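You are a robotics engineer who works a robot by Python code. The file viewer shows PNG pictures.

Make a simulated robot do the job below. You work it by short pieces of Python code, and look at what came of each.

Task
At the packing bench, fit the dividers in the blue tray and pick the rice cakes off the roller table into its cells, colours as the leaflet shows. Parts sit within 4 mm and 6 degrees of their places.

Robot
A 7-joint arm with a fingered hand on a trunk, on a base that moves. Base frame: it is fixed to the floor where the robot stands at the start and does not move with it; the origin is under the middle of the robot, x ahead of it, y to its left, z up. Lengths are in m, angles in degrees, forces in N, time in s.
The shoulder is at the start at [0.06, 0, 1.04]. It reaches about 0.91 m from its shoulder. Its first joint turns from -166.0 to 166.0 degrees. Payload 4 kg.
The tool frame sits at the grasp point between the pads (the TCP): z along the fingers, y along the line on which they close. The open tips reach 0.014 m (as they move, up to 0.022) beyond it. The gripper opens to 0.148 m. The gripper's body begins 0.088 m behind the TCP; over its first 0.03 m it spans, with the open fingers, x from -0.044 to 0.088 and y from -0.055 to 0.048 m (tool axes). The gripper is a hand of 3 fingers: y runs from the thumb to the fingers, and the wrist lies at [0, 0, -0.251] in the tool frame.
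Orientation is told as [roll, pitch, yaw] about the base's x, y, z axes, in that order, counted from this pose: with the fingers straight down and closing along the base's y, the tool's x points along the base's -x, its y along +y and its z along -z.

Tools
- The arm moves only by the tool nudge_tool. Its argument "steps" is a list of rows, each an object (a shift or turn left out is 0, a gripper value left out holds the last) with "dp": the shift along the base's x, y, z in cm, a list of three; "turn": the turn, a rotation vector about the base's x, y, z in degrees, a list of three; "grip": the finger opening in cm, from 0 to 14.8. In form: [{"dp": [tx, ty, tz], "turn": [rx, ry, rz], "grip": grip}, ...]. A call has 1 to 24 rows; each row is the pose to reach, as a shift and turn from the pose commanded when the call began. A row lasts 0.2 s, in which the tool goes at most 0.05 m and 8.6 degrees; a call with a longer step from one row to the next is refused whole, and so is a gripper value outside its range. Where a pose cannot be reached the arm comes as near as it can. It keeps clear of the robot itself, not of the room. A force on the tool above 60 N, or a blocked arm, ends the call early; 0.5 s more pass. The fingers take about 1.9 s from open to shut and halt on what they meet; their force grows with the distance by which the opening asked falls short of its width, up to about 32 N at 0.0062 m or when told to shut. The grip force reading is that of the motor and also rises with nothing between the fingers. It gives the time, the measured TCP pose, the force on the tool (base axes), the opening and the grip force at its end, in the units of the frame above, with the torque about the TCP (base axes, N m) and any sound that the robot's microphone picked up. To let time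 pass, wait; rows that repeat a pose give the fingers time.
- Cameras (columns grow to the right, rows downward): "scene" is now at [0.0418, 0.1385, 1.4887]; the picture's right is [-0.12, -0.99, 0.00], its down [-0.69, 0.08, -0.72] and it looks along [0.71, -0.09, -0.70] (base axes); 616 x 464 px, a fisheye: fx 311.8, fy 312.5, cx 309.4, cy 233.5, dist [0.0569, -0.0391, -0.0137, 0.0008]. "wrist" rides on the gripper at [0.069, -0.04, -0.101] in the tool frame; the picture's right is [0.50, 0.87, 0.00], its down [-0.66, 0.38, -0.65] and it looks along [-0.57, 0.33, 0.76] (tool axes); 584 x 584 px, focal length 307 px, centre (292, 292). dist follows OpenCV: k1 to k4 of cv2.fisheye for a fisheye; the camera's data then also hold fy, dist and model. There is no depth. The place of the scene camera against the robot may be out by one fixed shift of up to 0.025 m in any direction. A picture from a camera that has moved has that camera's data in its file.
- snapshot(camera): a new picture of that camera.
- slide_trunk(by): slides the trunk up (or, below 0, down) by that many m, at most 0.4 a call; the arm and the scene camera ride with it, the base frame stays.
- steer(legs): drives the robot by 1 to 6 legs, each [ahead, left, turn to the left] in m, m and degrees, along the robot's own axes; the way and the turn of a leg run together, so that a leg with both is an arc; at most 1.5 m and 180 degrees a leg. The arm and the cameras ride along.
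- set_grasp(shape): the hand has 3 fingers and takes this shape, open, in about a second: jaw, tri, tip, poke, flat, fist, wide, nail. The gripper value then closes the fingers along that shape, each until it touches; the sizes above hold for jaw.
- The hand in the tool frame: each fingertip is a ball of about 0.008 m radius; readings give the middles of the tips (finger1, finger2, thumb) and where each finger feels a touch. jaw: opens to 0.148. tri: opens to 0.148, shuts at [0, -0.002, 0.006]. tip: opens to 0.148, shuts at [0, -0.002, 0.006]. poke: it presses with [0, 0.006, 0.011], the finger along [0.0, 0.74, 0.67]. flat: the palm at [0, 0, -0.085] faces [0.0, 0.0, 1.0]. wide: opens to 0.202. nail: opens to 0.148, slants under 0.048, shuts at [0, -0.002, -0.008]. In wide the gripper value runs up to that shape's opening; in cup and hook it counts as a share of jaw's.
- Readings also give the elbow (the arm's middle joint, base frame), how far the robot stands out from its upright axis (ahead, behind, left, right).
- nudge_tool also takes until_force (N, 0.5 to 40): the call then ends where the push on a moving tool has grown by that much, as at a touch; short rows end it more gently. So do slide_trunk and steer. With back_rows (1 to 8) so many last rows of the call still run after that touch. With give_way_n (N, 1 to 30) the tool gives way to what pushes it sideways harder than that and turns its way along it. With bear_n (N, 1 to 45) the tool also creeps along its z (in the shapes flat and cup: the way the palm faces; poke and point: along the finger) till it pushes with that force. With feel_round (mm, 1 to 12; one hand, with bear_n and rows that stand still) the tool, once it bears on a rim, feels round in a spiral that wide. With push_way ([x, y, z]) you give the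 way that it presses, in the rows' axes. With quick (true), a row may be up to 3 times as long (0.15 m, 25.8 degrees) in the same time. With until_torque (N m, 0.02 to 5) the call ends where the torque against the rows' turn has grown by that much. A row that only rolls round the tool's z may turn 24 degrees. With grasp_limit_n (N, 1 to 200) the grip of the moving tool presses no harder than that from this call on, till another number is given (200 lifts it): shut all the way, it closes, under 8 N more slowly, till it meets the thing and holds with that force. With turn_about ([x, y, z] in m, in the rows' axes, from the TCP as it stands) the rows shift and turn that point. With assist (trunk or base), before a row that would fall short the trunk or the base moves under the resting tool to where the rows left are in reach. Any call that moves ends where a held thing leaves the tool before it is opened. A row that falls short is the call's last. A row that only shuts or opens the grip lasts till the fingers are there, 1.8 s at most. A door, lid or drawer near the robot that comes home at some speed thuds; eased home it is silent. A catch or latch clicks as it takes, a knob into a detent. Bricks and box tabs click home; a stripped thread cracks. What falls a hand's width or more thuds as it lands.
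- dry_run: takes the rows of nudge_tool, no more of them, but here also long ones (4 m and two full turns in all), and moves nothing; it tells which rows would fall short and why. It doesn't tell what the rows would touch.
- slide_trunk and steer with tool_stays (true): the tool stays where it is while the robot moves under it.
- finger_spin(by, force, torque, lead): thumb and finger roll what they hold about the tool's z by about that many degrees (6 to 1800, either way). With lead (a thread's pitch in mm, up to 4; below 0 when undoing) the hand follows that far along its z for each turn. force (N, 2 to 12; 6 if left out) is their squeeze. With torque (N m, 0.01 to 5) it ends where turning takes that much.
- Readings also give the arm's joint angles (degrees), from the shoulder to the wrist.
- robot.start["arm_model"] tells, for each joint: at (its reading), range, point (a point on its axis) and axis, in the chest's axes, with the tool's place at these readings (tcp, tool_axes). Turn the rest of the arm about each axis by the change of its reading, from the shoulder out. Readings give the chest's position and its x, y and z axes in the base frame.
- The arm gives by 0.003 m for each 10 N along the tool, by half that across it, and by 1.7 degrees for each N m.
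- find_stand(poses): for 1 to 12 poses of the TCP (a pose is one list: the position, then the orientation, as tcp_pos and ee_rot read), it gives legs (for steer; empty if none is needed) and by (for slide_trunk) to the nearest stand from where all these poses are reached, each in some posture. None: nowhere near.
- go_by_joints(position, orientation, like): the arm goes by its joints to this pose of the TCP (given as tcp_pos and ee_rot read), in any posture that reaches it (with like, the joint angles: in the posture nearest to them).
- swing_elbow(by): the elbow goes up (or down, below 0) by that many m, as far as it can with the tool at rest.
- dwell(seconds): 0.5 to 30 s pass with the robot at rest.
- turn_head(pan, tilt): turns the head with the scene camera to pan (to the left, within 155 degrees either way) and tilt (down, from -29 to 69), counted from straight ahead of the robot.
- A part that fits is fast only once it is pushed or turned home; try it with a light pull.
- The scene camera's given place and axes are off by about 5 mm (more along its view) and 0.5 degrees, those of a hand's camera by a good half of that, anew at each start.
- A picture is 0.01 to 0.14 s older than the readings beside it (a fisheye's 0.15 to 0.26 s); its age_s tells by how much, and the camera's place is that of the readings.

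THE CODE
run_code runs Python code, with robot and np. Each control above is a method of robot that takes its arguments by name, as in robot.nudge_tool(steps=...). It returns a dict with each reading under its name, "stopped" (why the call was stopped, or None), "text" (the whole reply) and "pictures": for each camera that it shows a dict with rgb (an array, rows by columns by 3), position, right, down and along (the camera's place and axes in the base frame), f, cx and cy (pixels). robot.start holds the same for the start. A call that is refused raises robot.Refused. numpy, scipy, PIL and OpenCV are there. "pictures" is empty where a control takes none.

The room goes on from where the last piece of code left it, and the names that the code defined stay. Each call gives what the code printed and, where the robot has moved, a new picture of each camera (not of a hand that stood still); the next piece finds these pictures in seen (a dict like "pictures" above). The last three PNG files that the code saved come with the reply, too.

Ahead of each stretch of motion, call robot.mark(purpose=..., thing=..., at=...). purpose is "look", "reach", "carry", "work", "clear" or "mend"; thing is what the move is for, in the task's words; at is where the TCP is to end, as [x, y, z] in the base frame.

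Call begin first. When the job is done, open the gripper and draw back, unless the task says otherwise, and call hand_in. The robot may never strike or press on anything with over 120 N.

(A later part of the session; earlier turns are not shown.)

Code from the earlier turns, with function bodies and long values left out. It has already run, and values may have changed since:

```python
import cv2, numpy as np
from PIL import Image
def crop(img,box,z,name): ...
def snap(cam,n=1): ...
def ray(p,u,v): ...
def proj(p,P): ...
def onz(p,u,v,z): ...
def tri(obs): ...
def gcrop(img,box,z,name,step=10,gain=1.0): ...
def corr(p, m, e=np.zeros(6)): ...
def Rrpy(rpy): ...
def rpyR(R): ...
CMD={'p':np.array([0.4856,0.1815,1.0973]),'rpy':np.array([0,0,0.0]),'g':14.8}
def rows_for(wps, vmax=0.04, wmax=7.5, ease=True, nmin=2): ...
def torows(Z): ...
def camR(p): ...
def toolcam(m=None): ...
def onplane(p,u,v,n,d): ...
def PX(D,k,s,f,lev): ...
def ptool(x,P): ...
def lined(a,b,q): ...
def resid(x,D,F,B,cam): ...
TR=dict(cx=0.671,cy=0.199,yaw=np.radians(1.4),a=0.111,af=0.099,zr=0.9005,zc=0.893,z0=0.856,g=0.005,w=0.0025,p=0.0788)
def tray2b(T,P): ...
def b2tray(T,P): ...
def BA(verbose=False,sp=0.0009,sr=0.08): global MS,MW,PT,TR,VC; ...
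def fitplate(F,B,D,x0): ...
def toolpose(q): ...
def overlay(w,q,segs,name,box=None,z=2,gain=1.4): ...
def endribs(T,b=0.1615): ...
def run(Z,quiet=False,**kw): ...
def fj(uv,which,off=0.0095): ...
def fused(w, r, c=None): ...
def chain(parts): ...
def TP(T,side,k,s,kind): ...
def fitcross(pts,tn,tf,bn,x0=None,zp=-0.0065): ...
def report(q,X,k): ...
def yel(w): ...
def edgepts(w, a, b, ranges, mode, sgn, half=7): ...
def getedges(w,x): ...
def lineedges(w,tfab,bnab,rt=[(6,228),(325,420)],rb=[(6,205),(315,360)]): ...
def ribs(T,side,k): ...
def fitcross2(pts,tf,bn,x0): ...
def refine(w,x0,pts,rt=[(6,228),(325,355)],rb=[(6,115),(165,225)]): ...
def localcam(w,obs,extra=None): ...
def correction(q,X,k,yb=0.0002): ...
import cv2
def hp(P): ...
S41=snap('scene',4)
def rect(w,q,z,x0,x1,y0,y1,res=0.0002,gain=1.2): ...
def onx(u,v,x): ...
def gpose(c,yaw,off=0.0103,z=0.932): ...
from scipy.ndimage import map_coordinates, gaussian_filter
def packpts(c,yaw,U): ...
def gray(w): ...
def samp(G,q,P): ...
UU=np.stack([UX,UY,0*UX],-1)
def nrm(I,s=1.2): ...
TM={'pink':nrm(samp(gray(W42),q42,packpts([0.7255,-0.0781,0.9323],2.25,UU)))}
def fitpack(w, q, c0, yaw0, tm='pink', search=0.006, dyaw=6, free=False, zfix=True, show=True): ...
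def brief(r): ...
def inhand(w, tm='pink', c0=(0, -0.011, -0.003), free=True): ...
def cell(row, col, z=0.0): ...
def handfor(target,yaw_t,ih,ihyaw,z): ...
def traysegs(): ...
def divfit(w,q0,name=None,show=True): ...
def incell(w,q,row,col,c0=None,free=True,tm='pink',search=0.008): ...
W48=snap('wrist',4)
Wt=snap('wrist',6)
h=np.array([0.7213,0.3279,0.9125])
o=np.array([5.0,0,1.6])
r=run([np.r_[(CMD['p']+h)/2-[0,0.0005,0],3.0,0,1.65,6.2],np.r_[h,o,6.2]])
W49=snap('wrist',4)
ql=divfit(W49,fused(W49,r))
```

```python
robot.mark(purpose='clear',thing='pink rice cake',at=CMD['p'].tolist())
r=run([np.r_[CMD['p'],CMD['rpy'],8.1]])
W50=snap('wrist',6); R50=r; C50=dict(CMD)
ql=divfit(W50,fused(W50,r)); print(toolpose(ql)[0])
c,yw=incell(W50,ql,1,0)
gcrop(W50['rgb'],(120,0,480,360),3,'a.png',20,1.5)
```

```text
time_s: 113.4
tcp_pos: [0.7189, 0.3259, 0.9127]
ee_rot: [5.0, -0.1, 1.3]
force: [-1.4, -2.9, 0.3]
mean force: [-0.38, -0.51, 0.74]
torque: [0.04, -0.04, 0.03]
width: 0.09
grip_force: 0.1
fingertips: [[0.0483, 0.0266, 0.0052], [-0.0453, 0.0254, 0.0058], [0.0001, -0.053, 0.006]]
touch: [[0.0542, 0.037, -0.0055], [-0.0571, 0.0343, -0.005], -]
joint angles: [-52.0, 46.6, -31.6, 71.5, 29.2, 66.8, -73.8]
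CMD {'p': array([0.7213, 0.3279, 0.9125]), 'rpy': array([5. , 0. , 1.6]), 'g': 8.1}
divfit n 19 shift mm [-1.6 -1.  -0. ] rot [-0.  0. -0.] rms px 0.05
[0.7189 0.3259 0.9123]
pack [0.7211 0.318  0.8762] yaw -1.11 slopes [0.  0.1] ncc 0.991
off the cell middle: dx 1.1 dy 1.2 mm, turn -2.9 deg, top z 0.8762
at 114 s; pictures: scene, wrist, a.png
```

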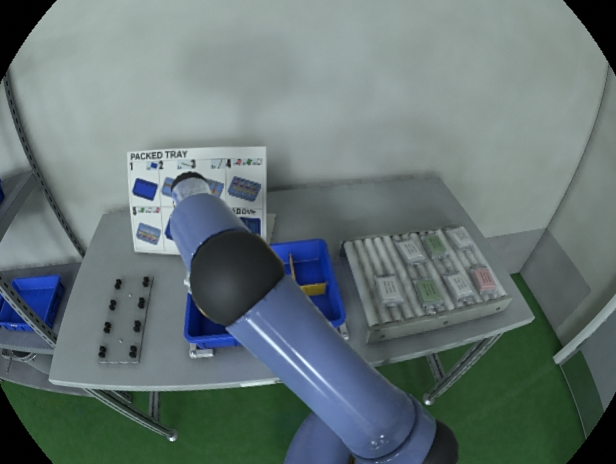

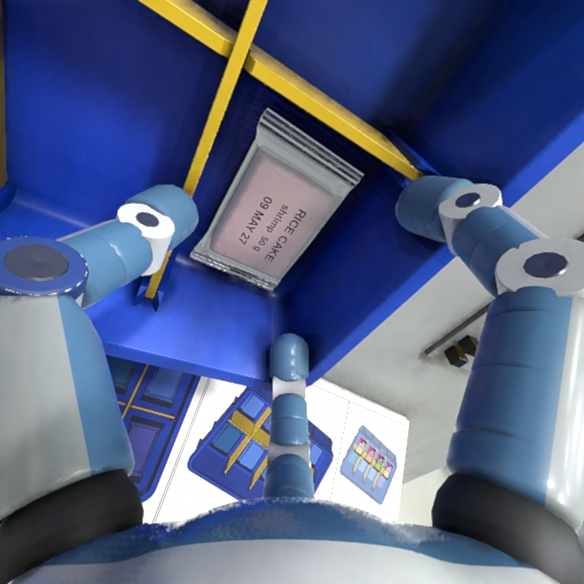

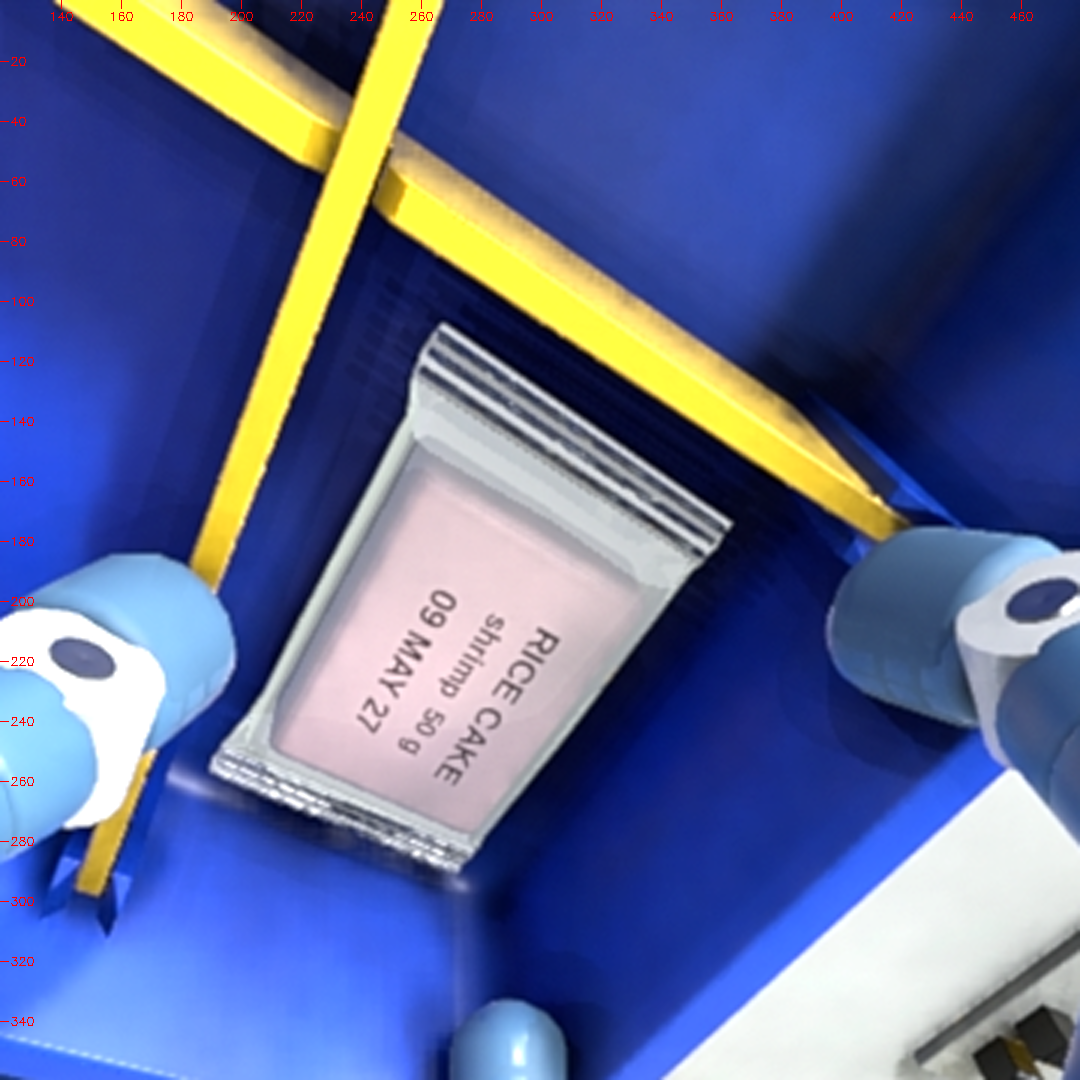

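```python
print(R50['text'])
W51=snap('wrist',6); S51=snap('scene',6)
Image.fromarray(np.hstack([W50['rgb'],W51['rgb']])).save('a.png')
ql=divfit(W51,fused(W51,R50)); print(toolpose(corr(W51,MW))[0]); incell(W51,ql,1,0)
gcrop(S51['rgb'],(170,225,370,365),5,'b.png',20,1.2); gcrop(S41['rgb'],(170,225,370,365),5,'c.png',20,1.2)
```

```text
time_s: 113.4
tcp_pos: [0.7189, 0.3259, 0.9127]
ee_rot: [5.0, -0.1, 1.3]
force: [-1.4, -2.9, 0.3]
mean force: [-0.38, -0.51, 0.74]
torque: [0.04, -0.04, 0.03]
width: 0.09
grip_force: 0.1
shape: jaw
fingertips: [[0.0483, 0.0266, 0.0052], [-0.0453, 0.0254, 0.0058], [0.0001, -0.053, 0.006]]
touch: [[0.0542, 0.037, -0.0055], [-0.0571, 0.0343, -0.005], -]
joint angles: [-52.0, 46.6, -31.6, 71.5, 29.2, 66.8, -73.8]
elbow: [0.4319, 0.1863, 1.2488]
joints allow a turn about the tool's z of: [260.0, -140.0]
trunk travel left (down, up): [-0.476, 0.114]
robot x, y, heading: [0.1872, -0.0082, -0.0]
stands out: [0.601, 0.348, 0.384, 0.31]
chest position: [0.1898, -0.013, 1.0409]
chest axes: [[1.0, -0.0016, 0.0001], [0.0016, 1.0, 0.0001], [-0.0001, -0.0001, 1.0]]
head pan, tilt: [-7.0, 44.1]
divfit n 19 shift mm [-1.6 -1.  -0. ] rot [-0.  0. -0.] rms px 0.05
[0.7215 0.3275 0.9123]
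pack [0.7211 0.318  0.8762] yaw -1.11 slopes [0.  0.1] ncc 0.991
off the cell middle: dx 1.1 dy 1.2 mm, turn -2.9 deg, top z 0.8762
at 114 s; pictures: a.png, b.png, c.png
```

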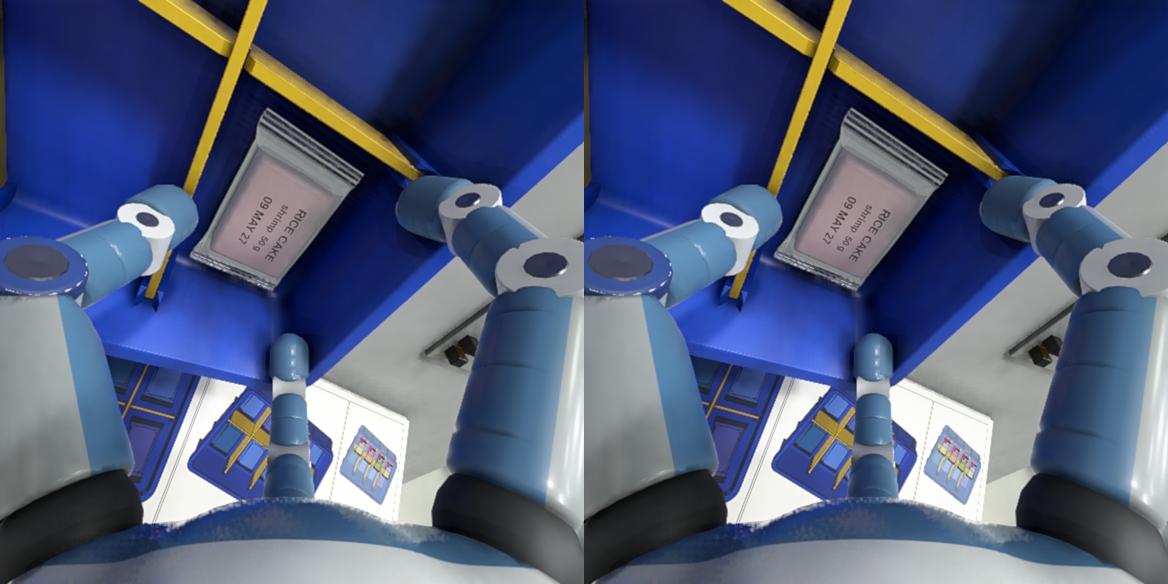

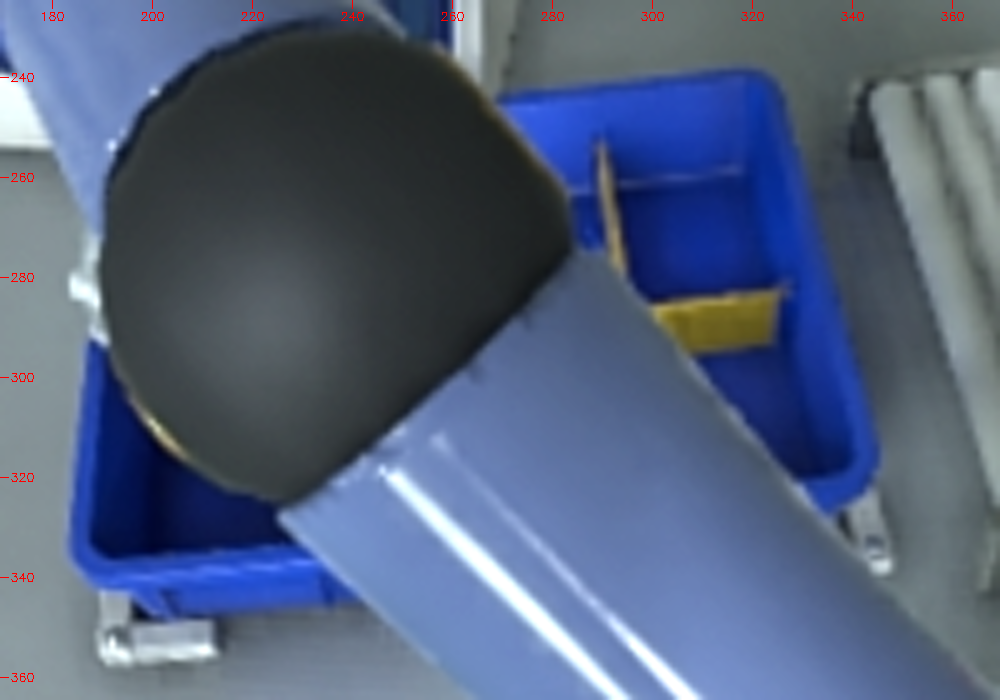

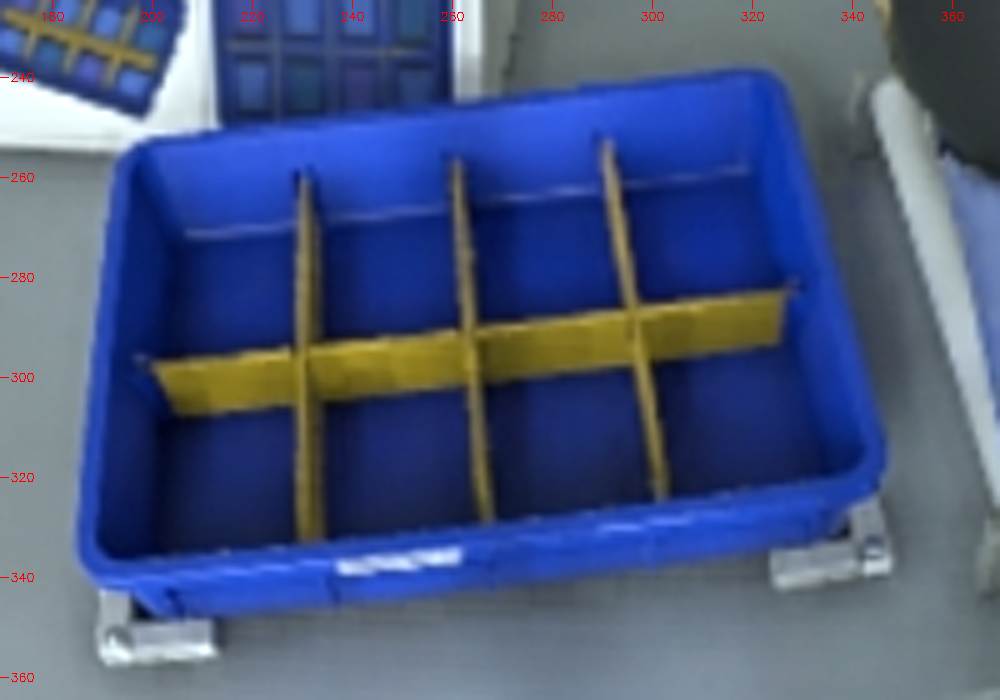

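```python
qs=corr(S51,MS)
o=rect(S51,qs,0.9323,0.52,0.82,-0.42,-0.02,0.0004,1.2); Image.fromarray(o).save('a.png')
print(qs['position'])
```

```text
[0.233  0.1378 1.4931]
at 114 s; pictures: a.png
```

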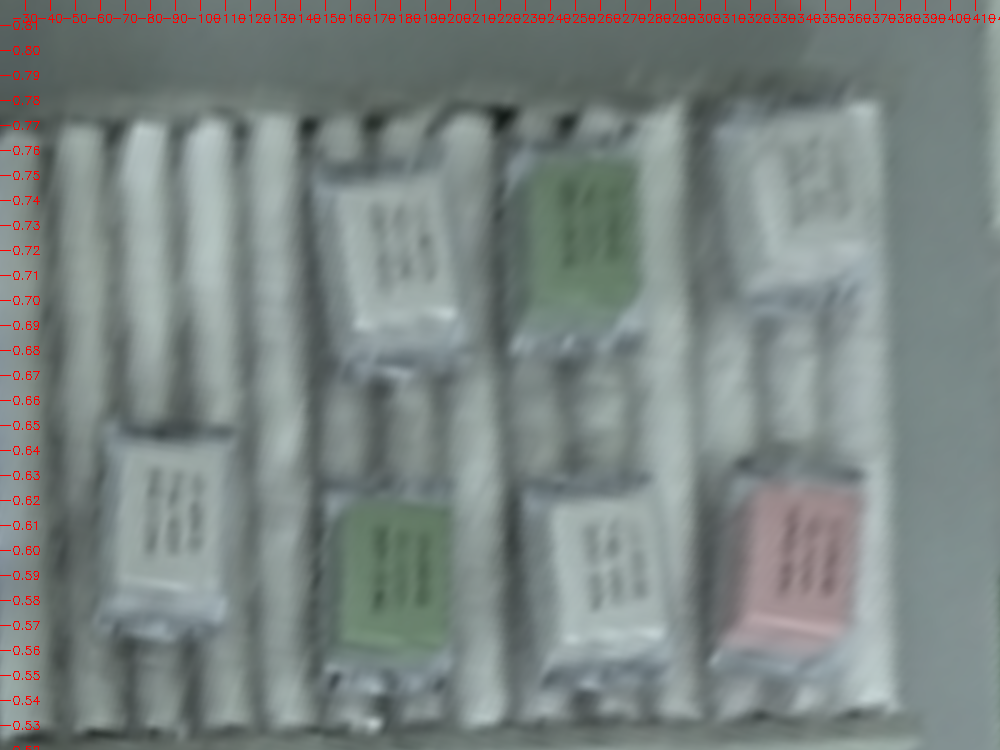

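```python
g=gpose((0.7229,-0.1822),7.6,off=0.012,z=0.949)
robot.mark(purpose='clear',thing='pink rice cake',at=[0.72,0.31,0.96])
Z1=[np.r_[0.7208,0.3255,0.920,5,0,1.6,8.1],np.r_[0.7205,0.322,0.942,4,0,1.8,8.1]]
Z=chain([(Z1,None),([([0.72,0.29,0.968],[2,0,2.2],7.8),([0.721,-0.11,0.972],[0,0,7],7.8),(g,[0.1,0,7.6],7.8)],dict(vmax=0.043))])
robot.mark(purpose='reach',thing='white rice cake',at=gpose((0.7229,-0.1822),7.6,0.012,0.9263).tolist())
print(len(Z))
r=run(Z)
W52=snap('wrist',5); R52=r; C52=dict(CMD); q52=fused(W52,r)
inhand(W52,c0=(0,-0.012,0.016))
fitpack(W52,q52,[0.7229,-0.1822,0.9323],7.6,free=True)
Image.fromarray(rect(W52,q52,0.922,0.64,0.80,-0.30,-0.12,0.0002)).save('a.png')
```

```text
16
time_s: 117.3
tcp_pos: [0.7212, -0.1707, 0.9482]
ee_rot: [0.1, -0.1, 7.5]
force: [0.0, -0.5, 0.4]
torque: [0.0, 0.0, 0.03]
width: 0.077
grip_force: 0.0
fingertips: [[0.0399, 0.0233, 0.0052], [-0.0414, 0.0231, 0.0062], [-0.0001, -0.0463, 0.0061]]
joint angles: [-8.5, 33.8, -39.1, 89.5, 23.1, 64.9, -133.5]
CMD {'p': array([ 0.7213, -0.1703,  0.949 ]), 'rpy': array([0.1, 0. , 7.6]), 'g': 7.8}
pack [-0.0013 -0.0128 -0.0154] yaw 0.08 slopes [-0.1 -0.1] ncc 0.871
pack [ 0.7222 -0.1833  0.9325] yaw 7.69 slopes [0.1 0.2] ncc 0.871
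at 117 s; pictures: scene, wrist, a.png
```

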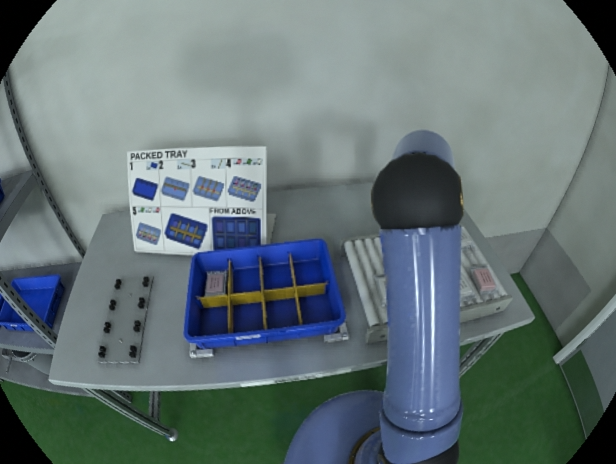

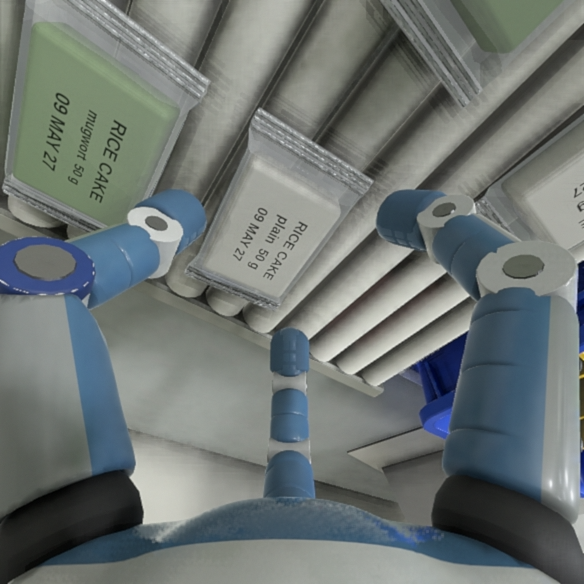

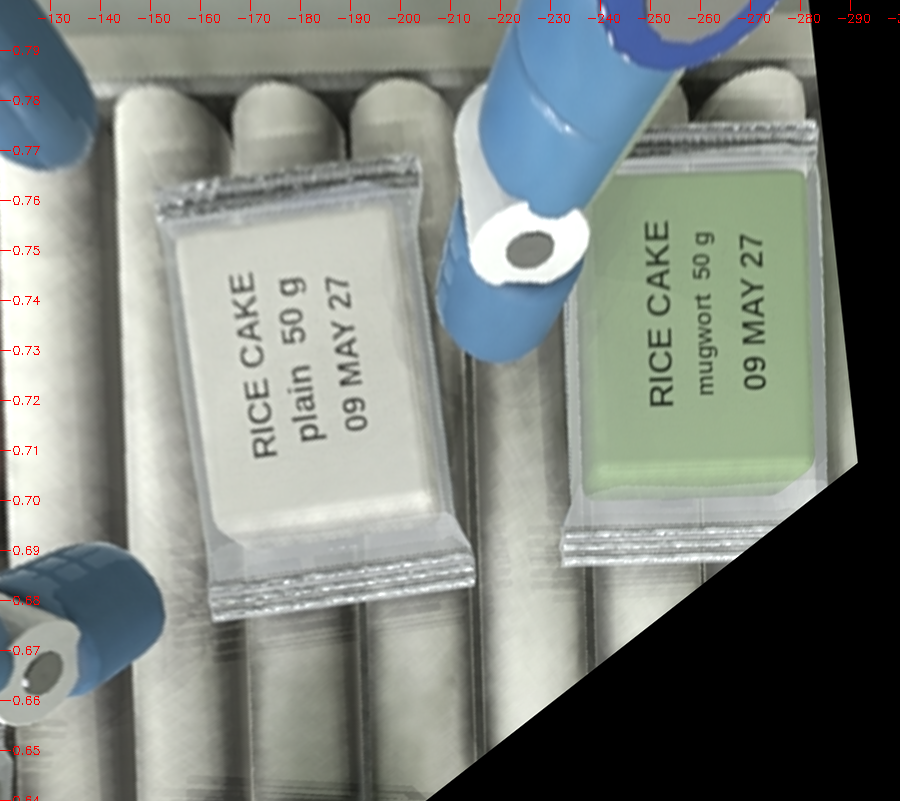

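```python
cw,yw,_=fitpack(W52,q52,[0.7229,-0.1822,0.9323],7.6,free=True)
TM['white']=nrm(samp(gray(W52),q52,packpts(cw,yw,UU)))
cg,yg,_=fitpack(W52,q52,[0.731,-0.258,0.9323],0,zfix=False)
TM['green']=nrm(samp(gray(W52),q52,packpts(cg,yg,UU)))
def grasp(ih,ihyaw,thing,wopen=8.2,yoff=-0.013):
    a=np.radians(CMD['rpy'][2]); d=np.array([ih[0]+0.0009,ih[1]-yoff])
    p0=CMD['p'].copy(); g=p0+[np.cos(a)*d[0]-np.sin(a)*d[1],np.sin(a)*d[0]+np.cos(a)*d[1],ih[2]-0.0064]
    o=CMD['rpy']+[0,0,ihyaw]; robot.mark(purpose='reach',thing=thing,at=g.tolist())
    hgt=p0[2]-g[2]
    Z=[np.r_[g+[0,0,hgt*0.72],o,wopen],np.r_[g+[0,0,hgt*0.25],o,wopen],np.r_[g,o,wopen],np.r_[g,o,6.2],np.r_[g,o,6.2],np.r_[g,o,6.2]]
    r=run(Z,grasp_limit_n=10)
    w=snap('wrist',2); return r,w
def gripok(r):
    t=r.get('touch'); ft=np.array(r['fingertips'])
    try: t=np.array(t,float)
    except Exception: return False
    return r['stopped'] is None and r['grip_force']>7 and t.shape==(3,3) and np.all(np.abs(t[:,2]-ft[:,2])<0.0028) and np.mean(t[:,2]-ft[:,2])<0.0013
TOFF=np.array([0.001,0.001,0])
def carry(row,col,ih,ihyaw,thing,roll=0.,z=0.942):
    h,yw=handfor(cell(row,col)+TOFF,1.8,ih,ihyaw,z); p0=CMD['p'].copy(); o0=CMD['rpy'].copy(); o1=np.array([roll,0,yw])
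    robot.mark(purpose='carry',thing=thing,at=[float(h[0]),float(h[1]),0.911])
    u=(h-p0); L=np.linalg.norm(u[:2]); u=u/L; u[2]=0
    Z=chain([([np.r_[p0+[0,0,0.006],o0,CMD['g']],np.r_[p0+[0,0,0.022]+u*0.001,o0,CMD['g']]],None),
             ([(np.r_[(p0+u*0.03)[:2],0.967],o0+(o1-o0)*0.12,None),(np.r_[(h-u*0.06)[:2],0.964],o0+(o1-o0)*0.9,None),(h,o1,None)],dict(vmax=0.042))])
    r=run(Z); w=snap('wrist',4); return r,w
ih,iy,_=inhand(W52,'white',c0=(0,-0.012,0.016))
r,W53=grasp(ih,iy,'white rice cake')
ih,iy,n=inhand(W53,'white',c0=(0,-0.013,-0.006))
print(gripok(r))
if gripok(r) and n>0.9:
    r,W54=carry(1,1,(ih[0],-0.014),iy*0.5,'white rice cake'); R54=r; C54=dict(CMD)
    inhand(W54,'white',c0=(0,-0.014,-0.006))
    ql=divfit(W54,fused(W54,r),'a.png'); print(toolpose(ql)[0]); incell(W54,ql,1,1,cell(1,1,0.948),tm='white')
```

```text
pack [ 0.7222 -0.1833  0.9325] yaw 7.69 slopes [0.1 0.2] ncc 0.871
pack [ 0.7308 -0.2577  0.9324] yaw 1.5 slopes [] ncc 0.926
pack [-0.0013 -0.0128 -0.0154] yaw 0.08 slopes [-0.2 -0.2] ncc 1.0
time_s: 119.6
tcp_pos: [0.7211, -0.1714, 0.9263]
ee_rot: [0.0, -0.1, 7.5]
force: [-1.0, -0.3, -1.3]
mean force: [0.0, 0.06, -0.02]
torque: [0.03, 0.02, -0.02]
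width: 0.066
grip_force: 10.8
fingertips: [[0.0282, 0.0199, 0.0035], [-0.0303, 0.0219, 0.0049], [0.0001, -0.0439, 0.0063]]
touch: [[0.0272, 0.0142, 0.005], [-0.0295, 0.0165, 0.0068], [0.0, -0.0391, 0.0063]]
joint angles: [-9.1, 35.6, -39.9, 91.3, 25.2, 62.2, -135.1]
CMD {'p': array([ 0.7209, -0.1702,  0.9272]), 'rpy': array([0.1   , 0.    , 7.6842]), 'g': 6.2}
pack [-0.002  -0.0126  0.0059] yaw 1.77 slopes [-0.   0.5] ncc 0.996
True
time_s: 122.9
tcp_pos: [0.7253, 0.2525, 0.9416]
ee_rot: [-0.2, -0.1, 1.0]
force: [-0.8, -1.1, -0.4]
torque: [0.02, -0.02, 0.02]
width: 0.067
grip_force: 10.3
fingertips: [[0.03, 0.0185, 0.0046], [-0.029, 0.0192, 0.005], [-0.0005, -0.0457, 0.0071]]
touch: [[0.0294, 0.013, 0.006], [-0.0303, 0.0143, 0.0066], [0.0, -0.041, 0.0065]]
joint angles: [-51.2, 41.5, -36.2, 76.7, 24.7, 69.7, -77.8]
CMD {'p': array([0.7254, 0.2525, 0.942 ]), 'rpy': array([0.    , 0.    , 0.9141]), 'g': 6.2}
pack [-0.0017 -0.0143  0.0054] yaw 1.35 slopes [-0.7 -0.7] ncc 0.995
divfit n 48 shift mm [-1.3 -0.1 -1.5] rot [-0.01  0.    0.02] rms px 0.36
[0.7239 0.2519 0.94  ]
pack [0.7225 0.2376 0.9454] yaw 2.51 slopes [-0.7 -0.7] ncc 0.995
off the cell middle: dx -0.1 dy 0.2 mm, turn 0.7 deg, top z 0.9454
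at 123 s; pictures: scene, wrist, a.png
```

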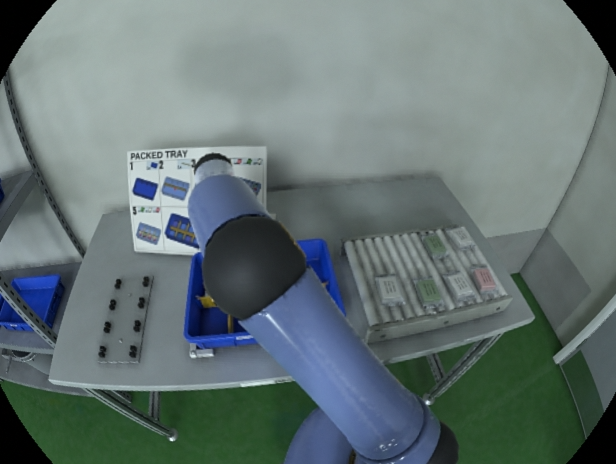

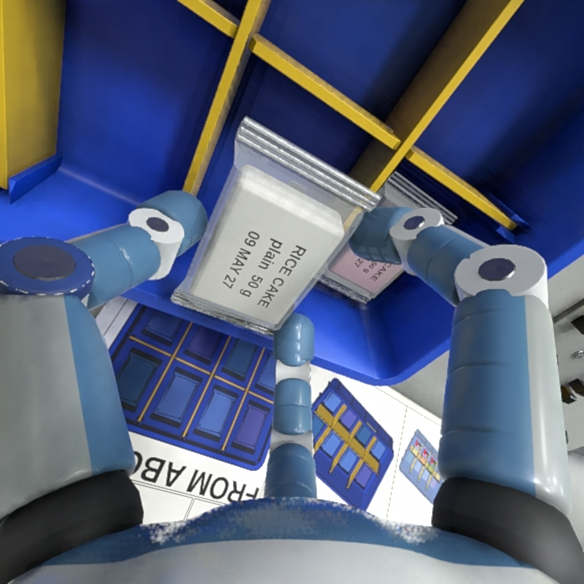

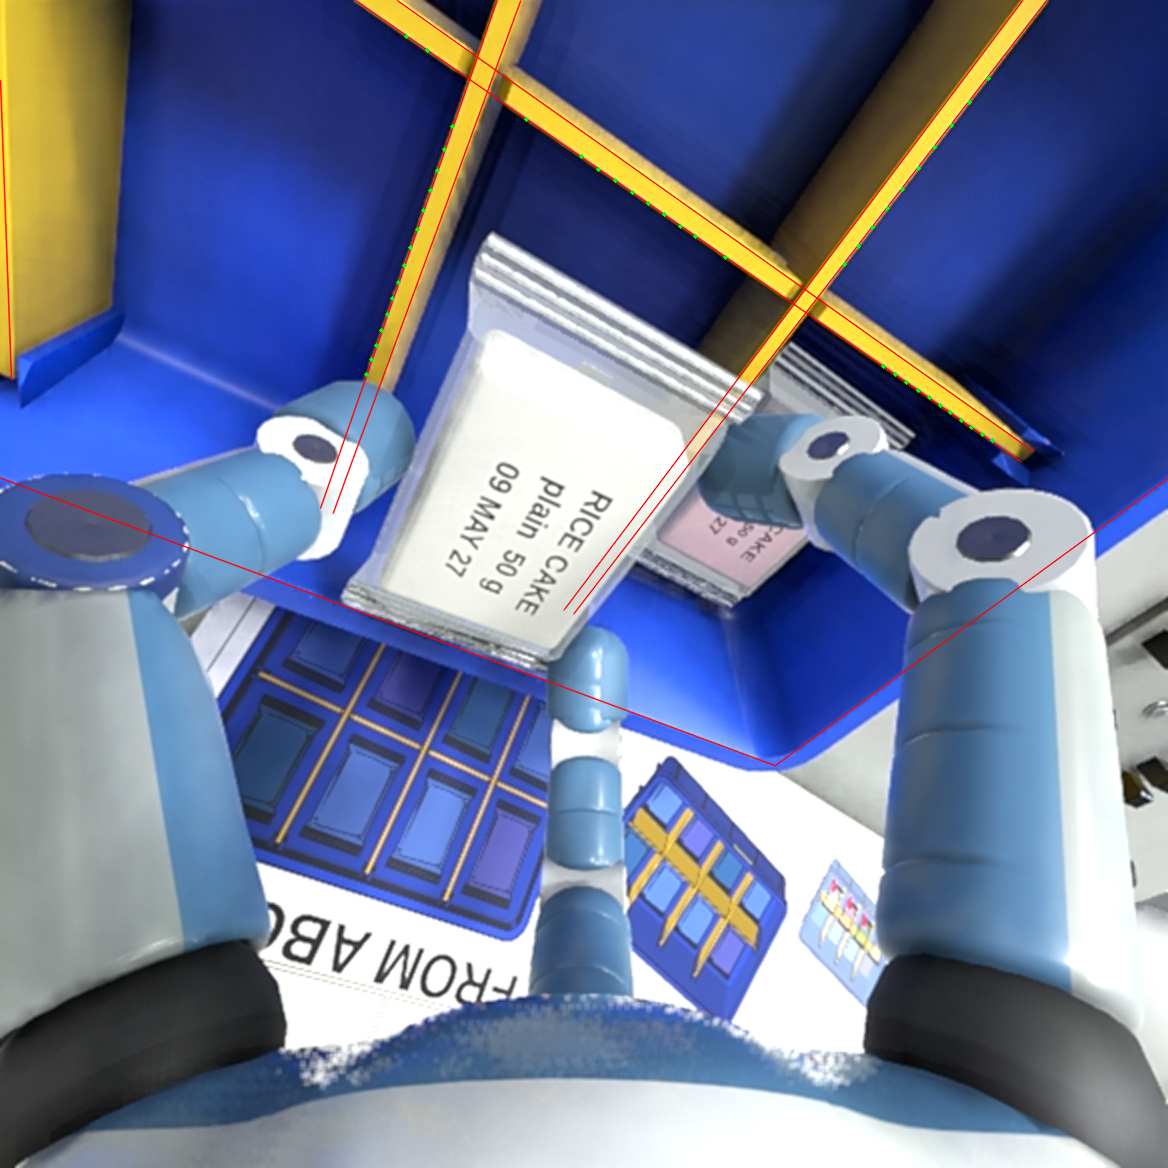

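```python
def lower(d,dyaw,z,thing,roll=None):
    p0=CMD['p'].copy(); h=np.array([p0[0]+d[0],p0[1]+d[1],z]); o0=CMD['rpy'].copy(); o=o0+[0,0,dyaw]; H=p0[2]-z
    if roll is not None: o[0]=roll
    robot.mark(purpose='carry',thing=thing,at=h.tolist())
    Z=[np.r_[(p0+h)[:2]/2,z+0.75*H,(o0+o)/2,6.2],np.r_[h+[0,0,0.35*H],o,6.2],np.r_[h+[0,0,0.09*H],o,6.2],np.r_[h,o,6.2]]
    r=run(Z); return r,snap('wrist',3)
def letgo(wd,thing):
    robot.mark(purpose='clear',thing=thing,at=CMD['p'].tolist())
    r=run([np.r_[CMD['p'],CMD['rpy'],wd]]); return r,snap('wrist',5)
r,W55=lower((-0.0006,-0.0019),0.3,0.911,'white rice cake')
ql=divfit(W55,fused(W55,r)); print(toolpose(ql)[0]); c,yw=incell(W55,ql,1,1,cell(1,1,0.915),tm='white')
d=b2tray(TR,c)-b2tray(TR,cell(1,1))
if abs(d[0]+0.0007)<0.0015 and abs(d[1]+0.0017)<0.0015 and np.abs(r['force']).max()<2.5:
    r,W56=letgo(7.3,'white rice cake'); R56=r; C56=dict(CMD)
    ql=divfit(W56,fused(W56,r)); print(toolpose(ql)[0]); incell(W56,ql,1,1,tm='white')
```

```text
time_s: 123.9
tcp_pos: [0.7247, 0.2494, 0.9102]
ee_rot: [-0.1, -0.1, 1.0]
force: [0.5, 0.6, -0.6]
torque: [0.02, 0.0, 0.0]
width: 0.067
grip_force: 10.0
fingertips: [[0.03, 0.0185, 0.0046], [-0.029, 0.0192, 0.005], [-0.0005, -0.0457, 0.0071]]
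touch: [[0.029, 0.0128, 0.0056], [-0.03, 0.0141, 0.0063], [-0.0004, -0.0415, 0.0058]]
joint angles: [-50.6, 43.0, -34.8, 79.6, 25.4, 65.2, -78.8]
CMD {'p': array([0.7248, 0.2506, 0.911 ]), 'rpy': array([0.    , 0.    , 1.2141]), 'g': 6.2}
divfit n 37 shift mm [-1.8 -0.4 -1.8] rot [-0.01  0.    0.03] rms px 0.28
[0.7235 0.2496 0.9085]
pack [0.7221 0.2352 0.9138] yaw 2.47 slopes [-0.7 -0.7] ncc 0.995
off the cell middle: dx -0.6 dy -2.2 mm, turn 0.7 deg, top z 0.9138
time_s: 125.0
tcp_pos: [0.7249, 0.2496, 0.9104]
ee_rot: [-0.1, -0.1, 1.0]
force: [-0.4, -0.3, -0.4]
mean force: [-0.21, -0.11, -0.31]
torque: [-0.02, 0.03, 0.01]
width: 0.0733
grip_force: 0.1
fingertips: [[0.0374, 0.0223, 0.0066], [-0.0373, 0.0223, 0.0056], [-0.0005, -0.0457, 0.0071]]
joint angles: [-50.6, 43.0, -34.8, 79.6, 25.4, 65.2, -78.8]
CMD {'p': array([0.7248, 0.2506, 0.911 ]), 'rpy': array([0.    , 0.    , 1.2141]), 'g': 7.3}
divfit n 26 shift mm [-1.8 -0.4 -1.7] rot [-0.01  0.    0.05] rms px 0.3
[0.7236 0.2498 0.9087]
pack [0.7273 0.2346 0.8748] yaw -1.23 slopes [-0. -0.] ncc 0.99
off the cell middle: dx 4.6 dy -2.9 mm, turn -3.0 deg, top z 0.8748
at 125 s; pictures: scene, wrist
```

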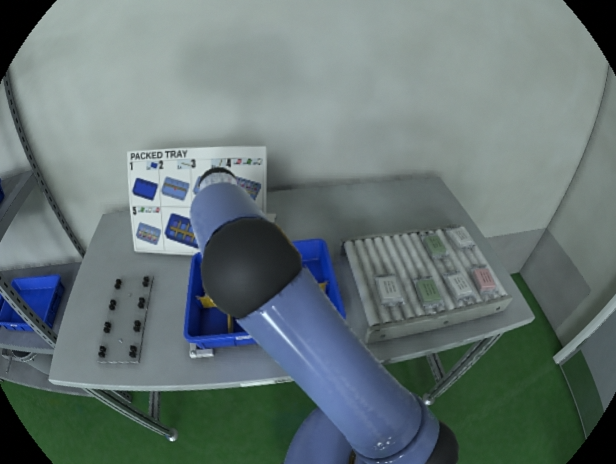

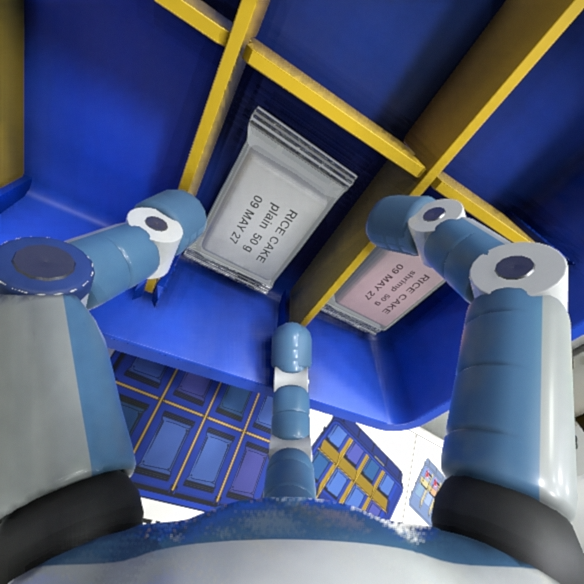

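```python
ql=divfit(W56,fused(W56,R56,C56),show=False); c,yw=incell(W56,ql,1,1,tm='white'); tp=toolpose(ql)[0]
def tipson(c,tp,thing,dy=0.002,dyaw=0.):
    p0=CMD['p'].copy(); h=p0+np.array([c[0]-tp[0],c[1]+dy-tp[1],c[2]+0.014-tp[2]]); o0=CMD['rpy'].copy(); o=np.array([0,0,o0[2]+dyaw])
    robot.mark(purpose='mend',thing=thing,at=h.tolist())
    Z=[np.r_[p0[:2]+(h-p0)[:2]*0.3,p0[2],o0+(o-o0)*0.3,2.0],np.r_[p0[:2]+(h-p0)[:2]*0.7,p0[2],o0+(o-o0)*0.7,2.0],np.r_[h[:2],p0[2]-0.002,o,2.0],np.r_[h[:2],h[2]+0.012,o,2.0],np.r_[h[:2],h[2]+0.005,o,2.0]]
    r=run(Z,quiet=True)
    r=run([np.r_[h[:2],h[2]+z,o,2.0] for z in (0.003,0.001,-0.001,-0.002,-0.003,-0.004)],until_force=2.5)
    return r,snap('wrist',4)
r,W57=tipson(c,tp,'white rice cake'); R57=r; C57=dict(CMD)
gcrop(W57['rgb'],(120,0,480,360),3,'a.png',20,1.3)
```

```text
pack [0.7273 0.2346 0.8748] yaw -1.23 slopes [-0. -0.] ncc 0.99
off the cell middle: dx 4.6 dy -2.9 mm, turn -3.0 deg, top z 0.8748
time_s: 126.5
tcp_pos: [0.7274, 0.2366, 0.8952]
ee_rot: [-0.1, -0.1, 1.0]
force: [0.4, 0.1, -0.1]
torque: [0.01, 0.0, -0.02]
width: 0.0232
grip_force: 5.6
fingertips: [[0.0131, 0.0068, 0.0039], [-0.0131, 0.008, 0.0044], [-0.0005, -0.0176, 0.004]]
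joint angles: [-49.0, 43.4, -34.0, 81.6, 25.6, 62.8, -80.6]
CMD {'p': array([0.7285, 0.2374, 0.8961]), 'rpy': array([0.    , 0.    , 1.2141]), 'g': 2.0}
time_s: 128.2
tcp_pos: [0.7263, 0.2372, 0.8885]
ee_rot: [-0.1, -0.1, 1.0]
force: [-0.3, 0.4, 2.5]
torque: [-0.01, -0.01, 0.0]
width: 0.021
grip_force: 0.1
fingertips: [[0.0153, 0.0088, 0.0058], [-0.0153, 0.0089, 0.0062], [-0.0002, -0.018, 0.0059]]
touch: [[0.014, 0.0075, 0.0153], -, -]
joint angles: [-48.9, 43.8, -33.7, 82.0, 25.8, 61.9, -80.7]
stopped in row 6: the force on the tool changed by as much as was asked; the commanded pose now lies on the row's line, as far along as the tool got
CMD {'p': array([0.7285, 0.2374, 0.8885]), 'rpy': array([0.    , 0.    , 1.2141]), 'g': 2.0}
at 128 s; pictures: scene, wrist, a.png
```

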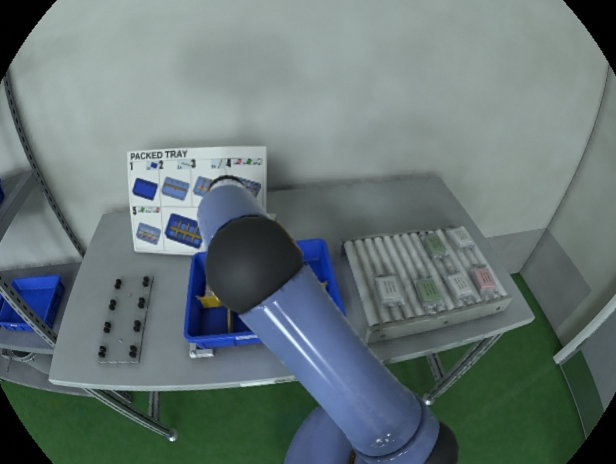

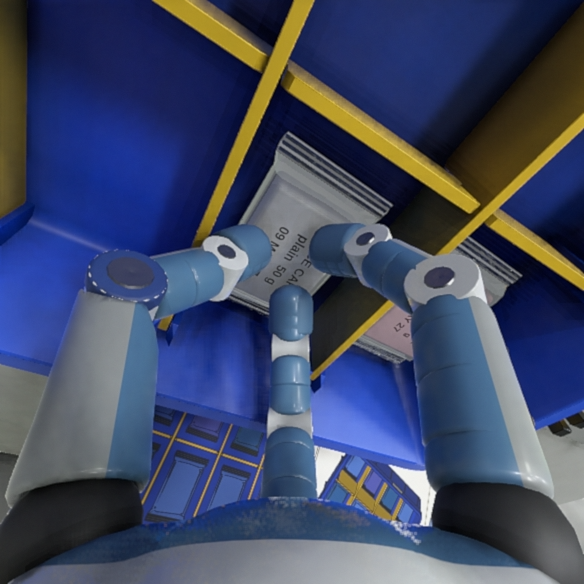

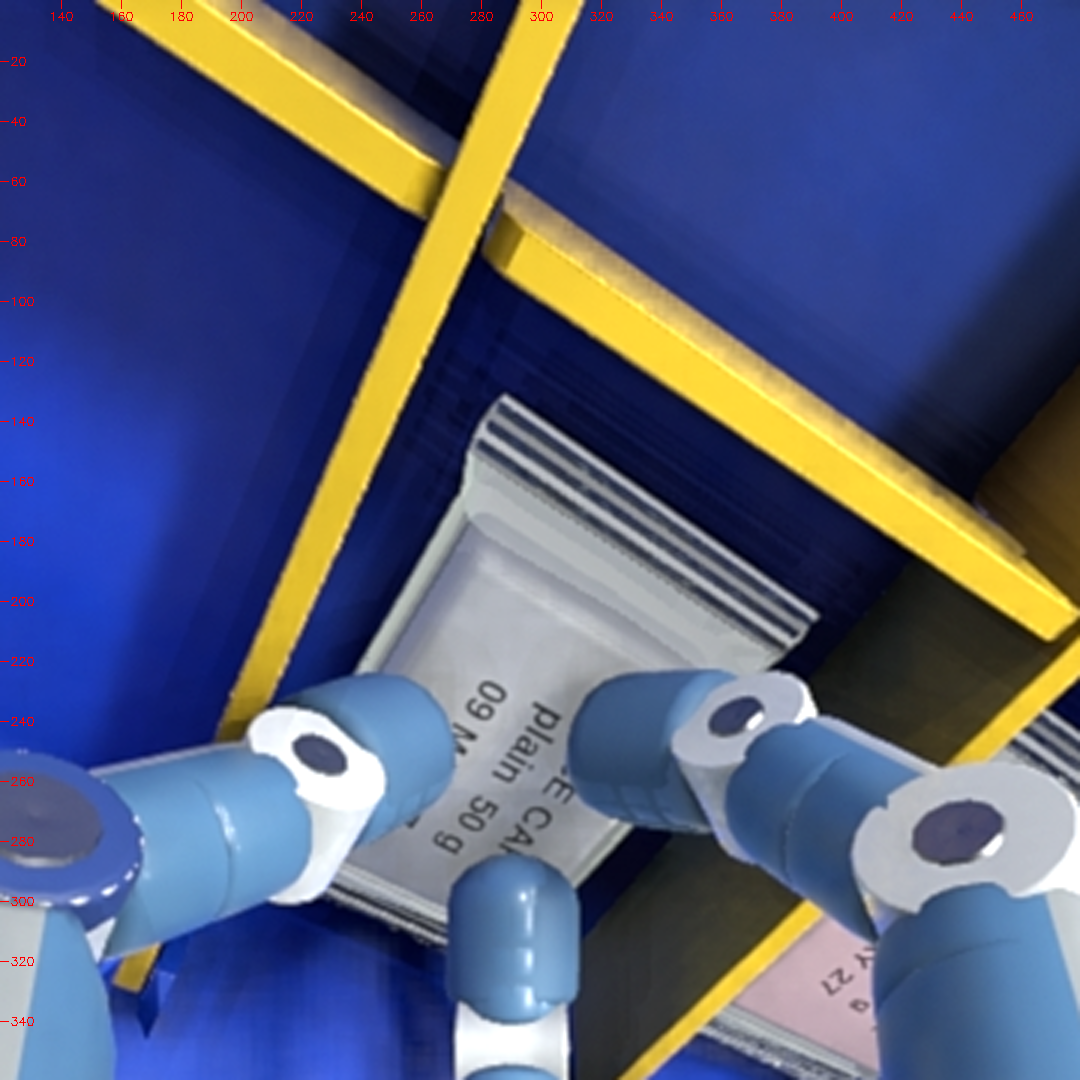

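```python
def fitmasked(w,q,c0,yaw0,tm,search=0.008,dyaw=8):
    # as fitpack, but only where the fingers do not hide the print
    I=w.get('f32',w['rgb']).astype(np.float32); G=gray(w)
    blue=((I[...,2]-I[...,0])/(I.sum(2)/3+10)>0.35).astype(np.uint8); M=1-cv2.dilate(blue,np.ones((5,5),np.uint8)).astype(np.float32)
    T=TM[tm]; c0=np.array(c0,float)
    def get(e):
        P=packpts(c0+[e[0]*1e-3,e[1]*1e-3,0],yaw0+e[2],UU); m=(samp(M,q,P)>0.9).astype(float); L=np.log(np.maximum(samp(G,q,P),1))
        a=gaussian_filter(L*m,1.2)/(gaussian_filter(m,1.2)+1e-6)-gaussian_filter(L*m,10)/(gaussian_filter(m,10)+1e-6)
        k=m>0
        return np.corrcoef(a[k],T[k])[0,1] if k.sum()>2000 else -1
    s=search*1e3; best=max(((get([a,b,0]),a,b) for a in np.arange(-s,s+.1,0.8) for b in np.arange(-s,s+.1,0.8)))
    from scipy.optimize import minimize
    o=min((minimize(lambda e:-get(e),[best[1],best[2],y],method='Nelder-Mead',options=dict(initial_simplex=np.array([best[1],best[2],y])+np.vstack([np.zeros(3),np.diag([.4,.4,1.5])]),xatol=0.03,fatol=1e-4)) for y in (-2,2)),key=lambda o:o.fun)
    return c0+[o.x[0]*1e-3,o.x[1]*1e-3,0],yaw0+o.x[2],-o.fun
def undertips(w,r,row,col,tm,c0,yaw0,search=0.006):
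    q=divfit(w,fused(w,r)); c,yw,n=fitmasked(w,q,c0,yaw0,tm,search); d=b2tray(TR,c)-b2tray(TR,cell(row,col))
    print('tool',toolpose(q)[0].round(4),'off: dx %.1f dy %.1f turn %.1f ncc %.2f'%(d[0]*1e3,d[1]*1e3,yw-1.8,n)); return c,yw
def slide(d,dyaw,thing,n=3,**kw):
    p0=CMD['p'].copy(); o0=CMD['rpy'].copy(); D=np.array([d[0],d[1],0]); robot.mark(purpose='mend',thing=thing,at=(p0+D).tolist())
    r=run([np.r_[p0+D*k/n,o0+[0,0,dyaw*k/n],CMD['g']] for k in range(1,n+1)],**kw); return r,snap('wrist',4)
r,W58=slide((-0.0050,0.0030),2.8,'white rice cake'); R58=r
undertips(W57,R57,1,1,'white',c,-1.2,0.002)
c2,yw2=undertips(W58,r,1,1,'white',c+[-0.003,0.002,0],0.5,0.004)
gcrop(W58['rgb'],(120,0,480,360),3,'a.png',20,1.3)
```

```text
time_s: 129.2
tcp_pos: [0.7228, 0.2393, 0.8888]
ee_rot: [0.0, -0.1, 3.8]
force: [1.1, 0.5, 1.2]
torque: [0.03, -0.03, -0.02]
width: 0.0208
grip_force: 0.1
fingertips: [[0.0153, 0.0088, 0.0058], [-0.0153, 0.0089, 0.0062], [-0.0002, -0.018, 0.0059]]
touch: [[0.0145, 0.0077, 0.0154], -, -]
joint angles: [-49.2, 43.2, -33.0, 82.8, 25.1, 61.5, -82.6]
CMD {'p': array([0.7235, 0.2404, 0.8885]), 'rpy': array([0.    , 0.    , 4.0141]), 'g': 2.0}
divfit n 46 shift mm [ 0.2 -1.5 -0.8] rot [-0.01 -0.    0.09] rms px 0.2
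tool [0.7263 0.2368 0.8876] off: dx 4.6 dy -3.0 turn -3.1 ncc 0.97
divfit n 67 shift mm [-1.6 -0.4 -1.1] rot [-0.01  0.    0.04] rms px 0.53
tool [0.7219 0.2395 0.8877] off: dx 4.5 dy -3.1 turn -3.1 ncc 0.95
at 129 s; pictures: scene, wrist, a.png
```

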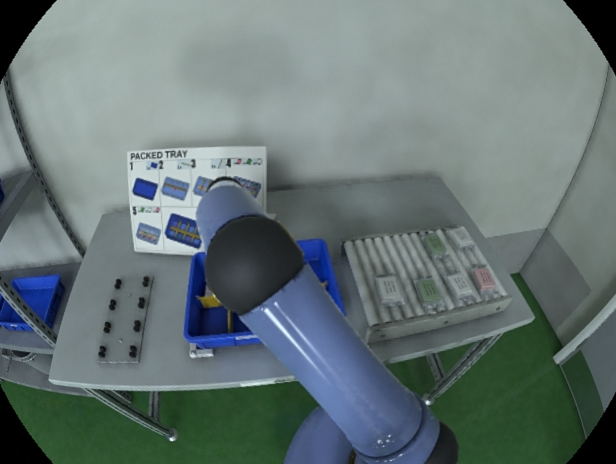

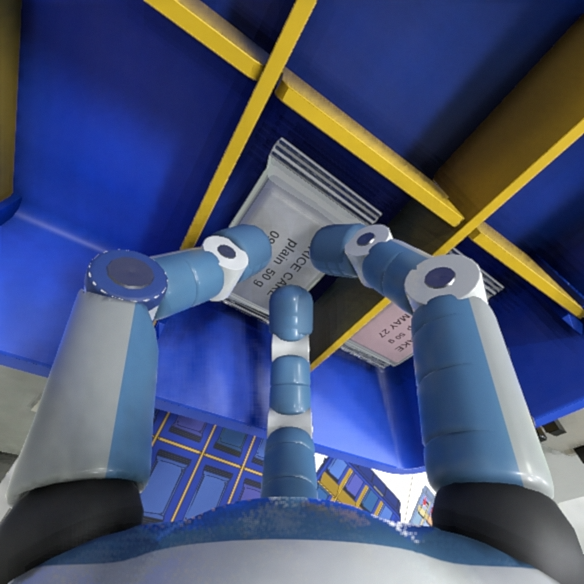

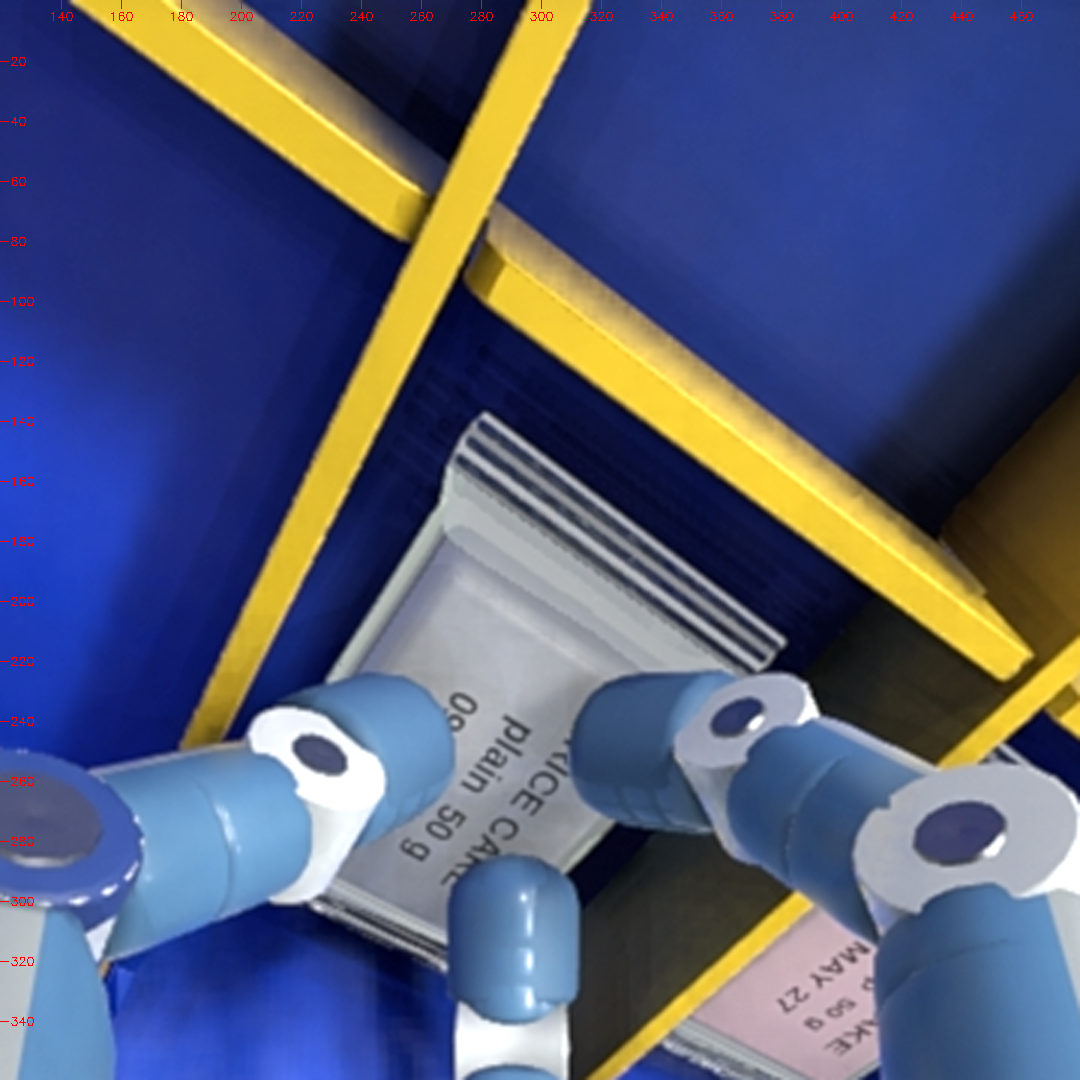

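```python
p0=CMD['p'].copy(); o0=CMD['rpy'].copy(); D=np.array([-0.0050,0.0032,0])
robot.mark(purpose='mend',thing='white rice cake',at=(p0+D).tolist())
r=run([np.r_[p0+D*k,o0+[0,0,2.5*k],2.0] for k in (0,0,0.3,0.65,1.0)],bear_n=6); R59=r
W59=snap('wrist',4)
c2,yw2=undertips(W59,r,1,1,'white',c+[-0.003,0.002,0],0.5,0.004)
gcrop(W59['rgb'],(120,0,480,360),3,'a.png',20,1.3)
```

```text
time_s: 130.6
tcp_pos: [0.719, 0.2424, 0.8882]
ee_rot: [0.2, -0.2, 6.2]
force: [1.5, -1.5, 6.1]
torque: [-0.07, 0.04, 0.0]
width: 0.0191
grip_force: 0.0
fingertips: [[0.0153, 0.0088, 0.0058], [-0.0153, 0.0089, 0.0062], [0.0001, -0.0175, 0.007]]
touch: [[0.0141, 0.0071, 0.0156], -, [0.0005, -0.0187, 0.0151]]
joint angles: [-49.5, 42.5, -32.4, 83.7, 24.5, 60.7, -84.3]
CMD {'p': array([0.7185, 0.2436, 0.8885]), 'rpy': array([0.    , 0.    , 6.5141]), 'g': 2.0}
divfit n 64 shift mm [-1.7 -0.9 -0.4] rot [-0.    0.   -0.01] rms px 0.55
tool [0.7175 0.2418 0.8879] off: dx 3.9 dy -2.8 turn -3.0 ncc 0.85
at 131 s; pictures: scene, wrist, a.png
```

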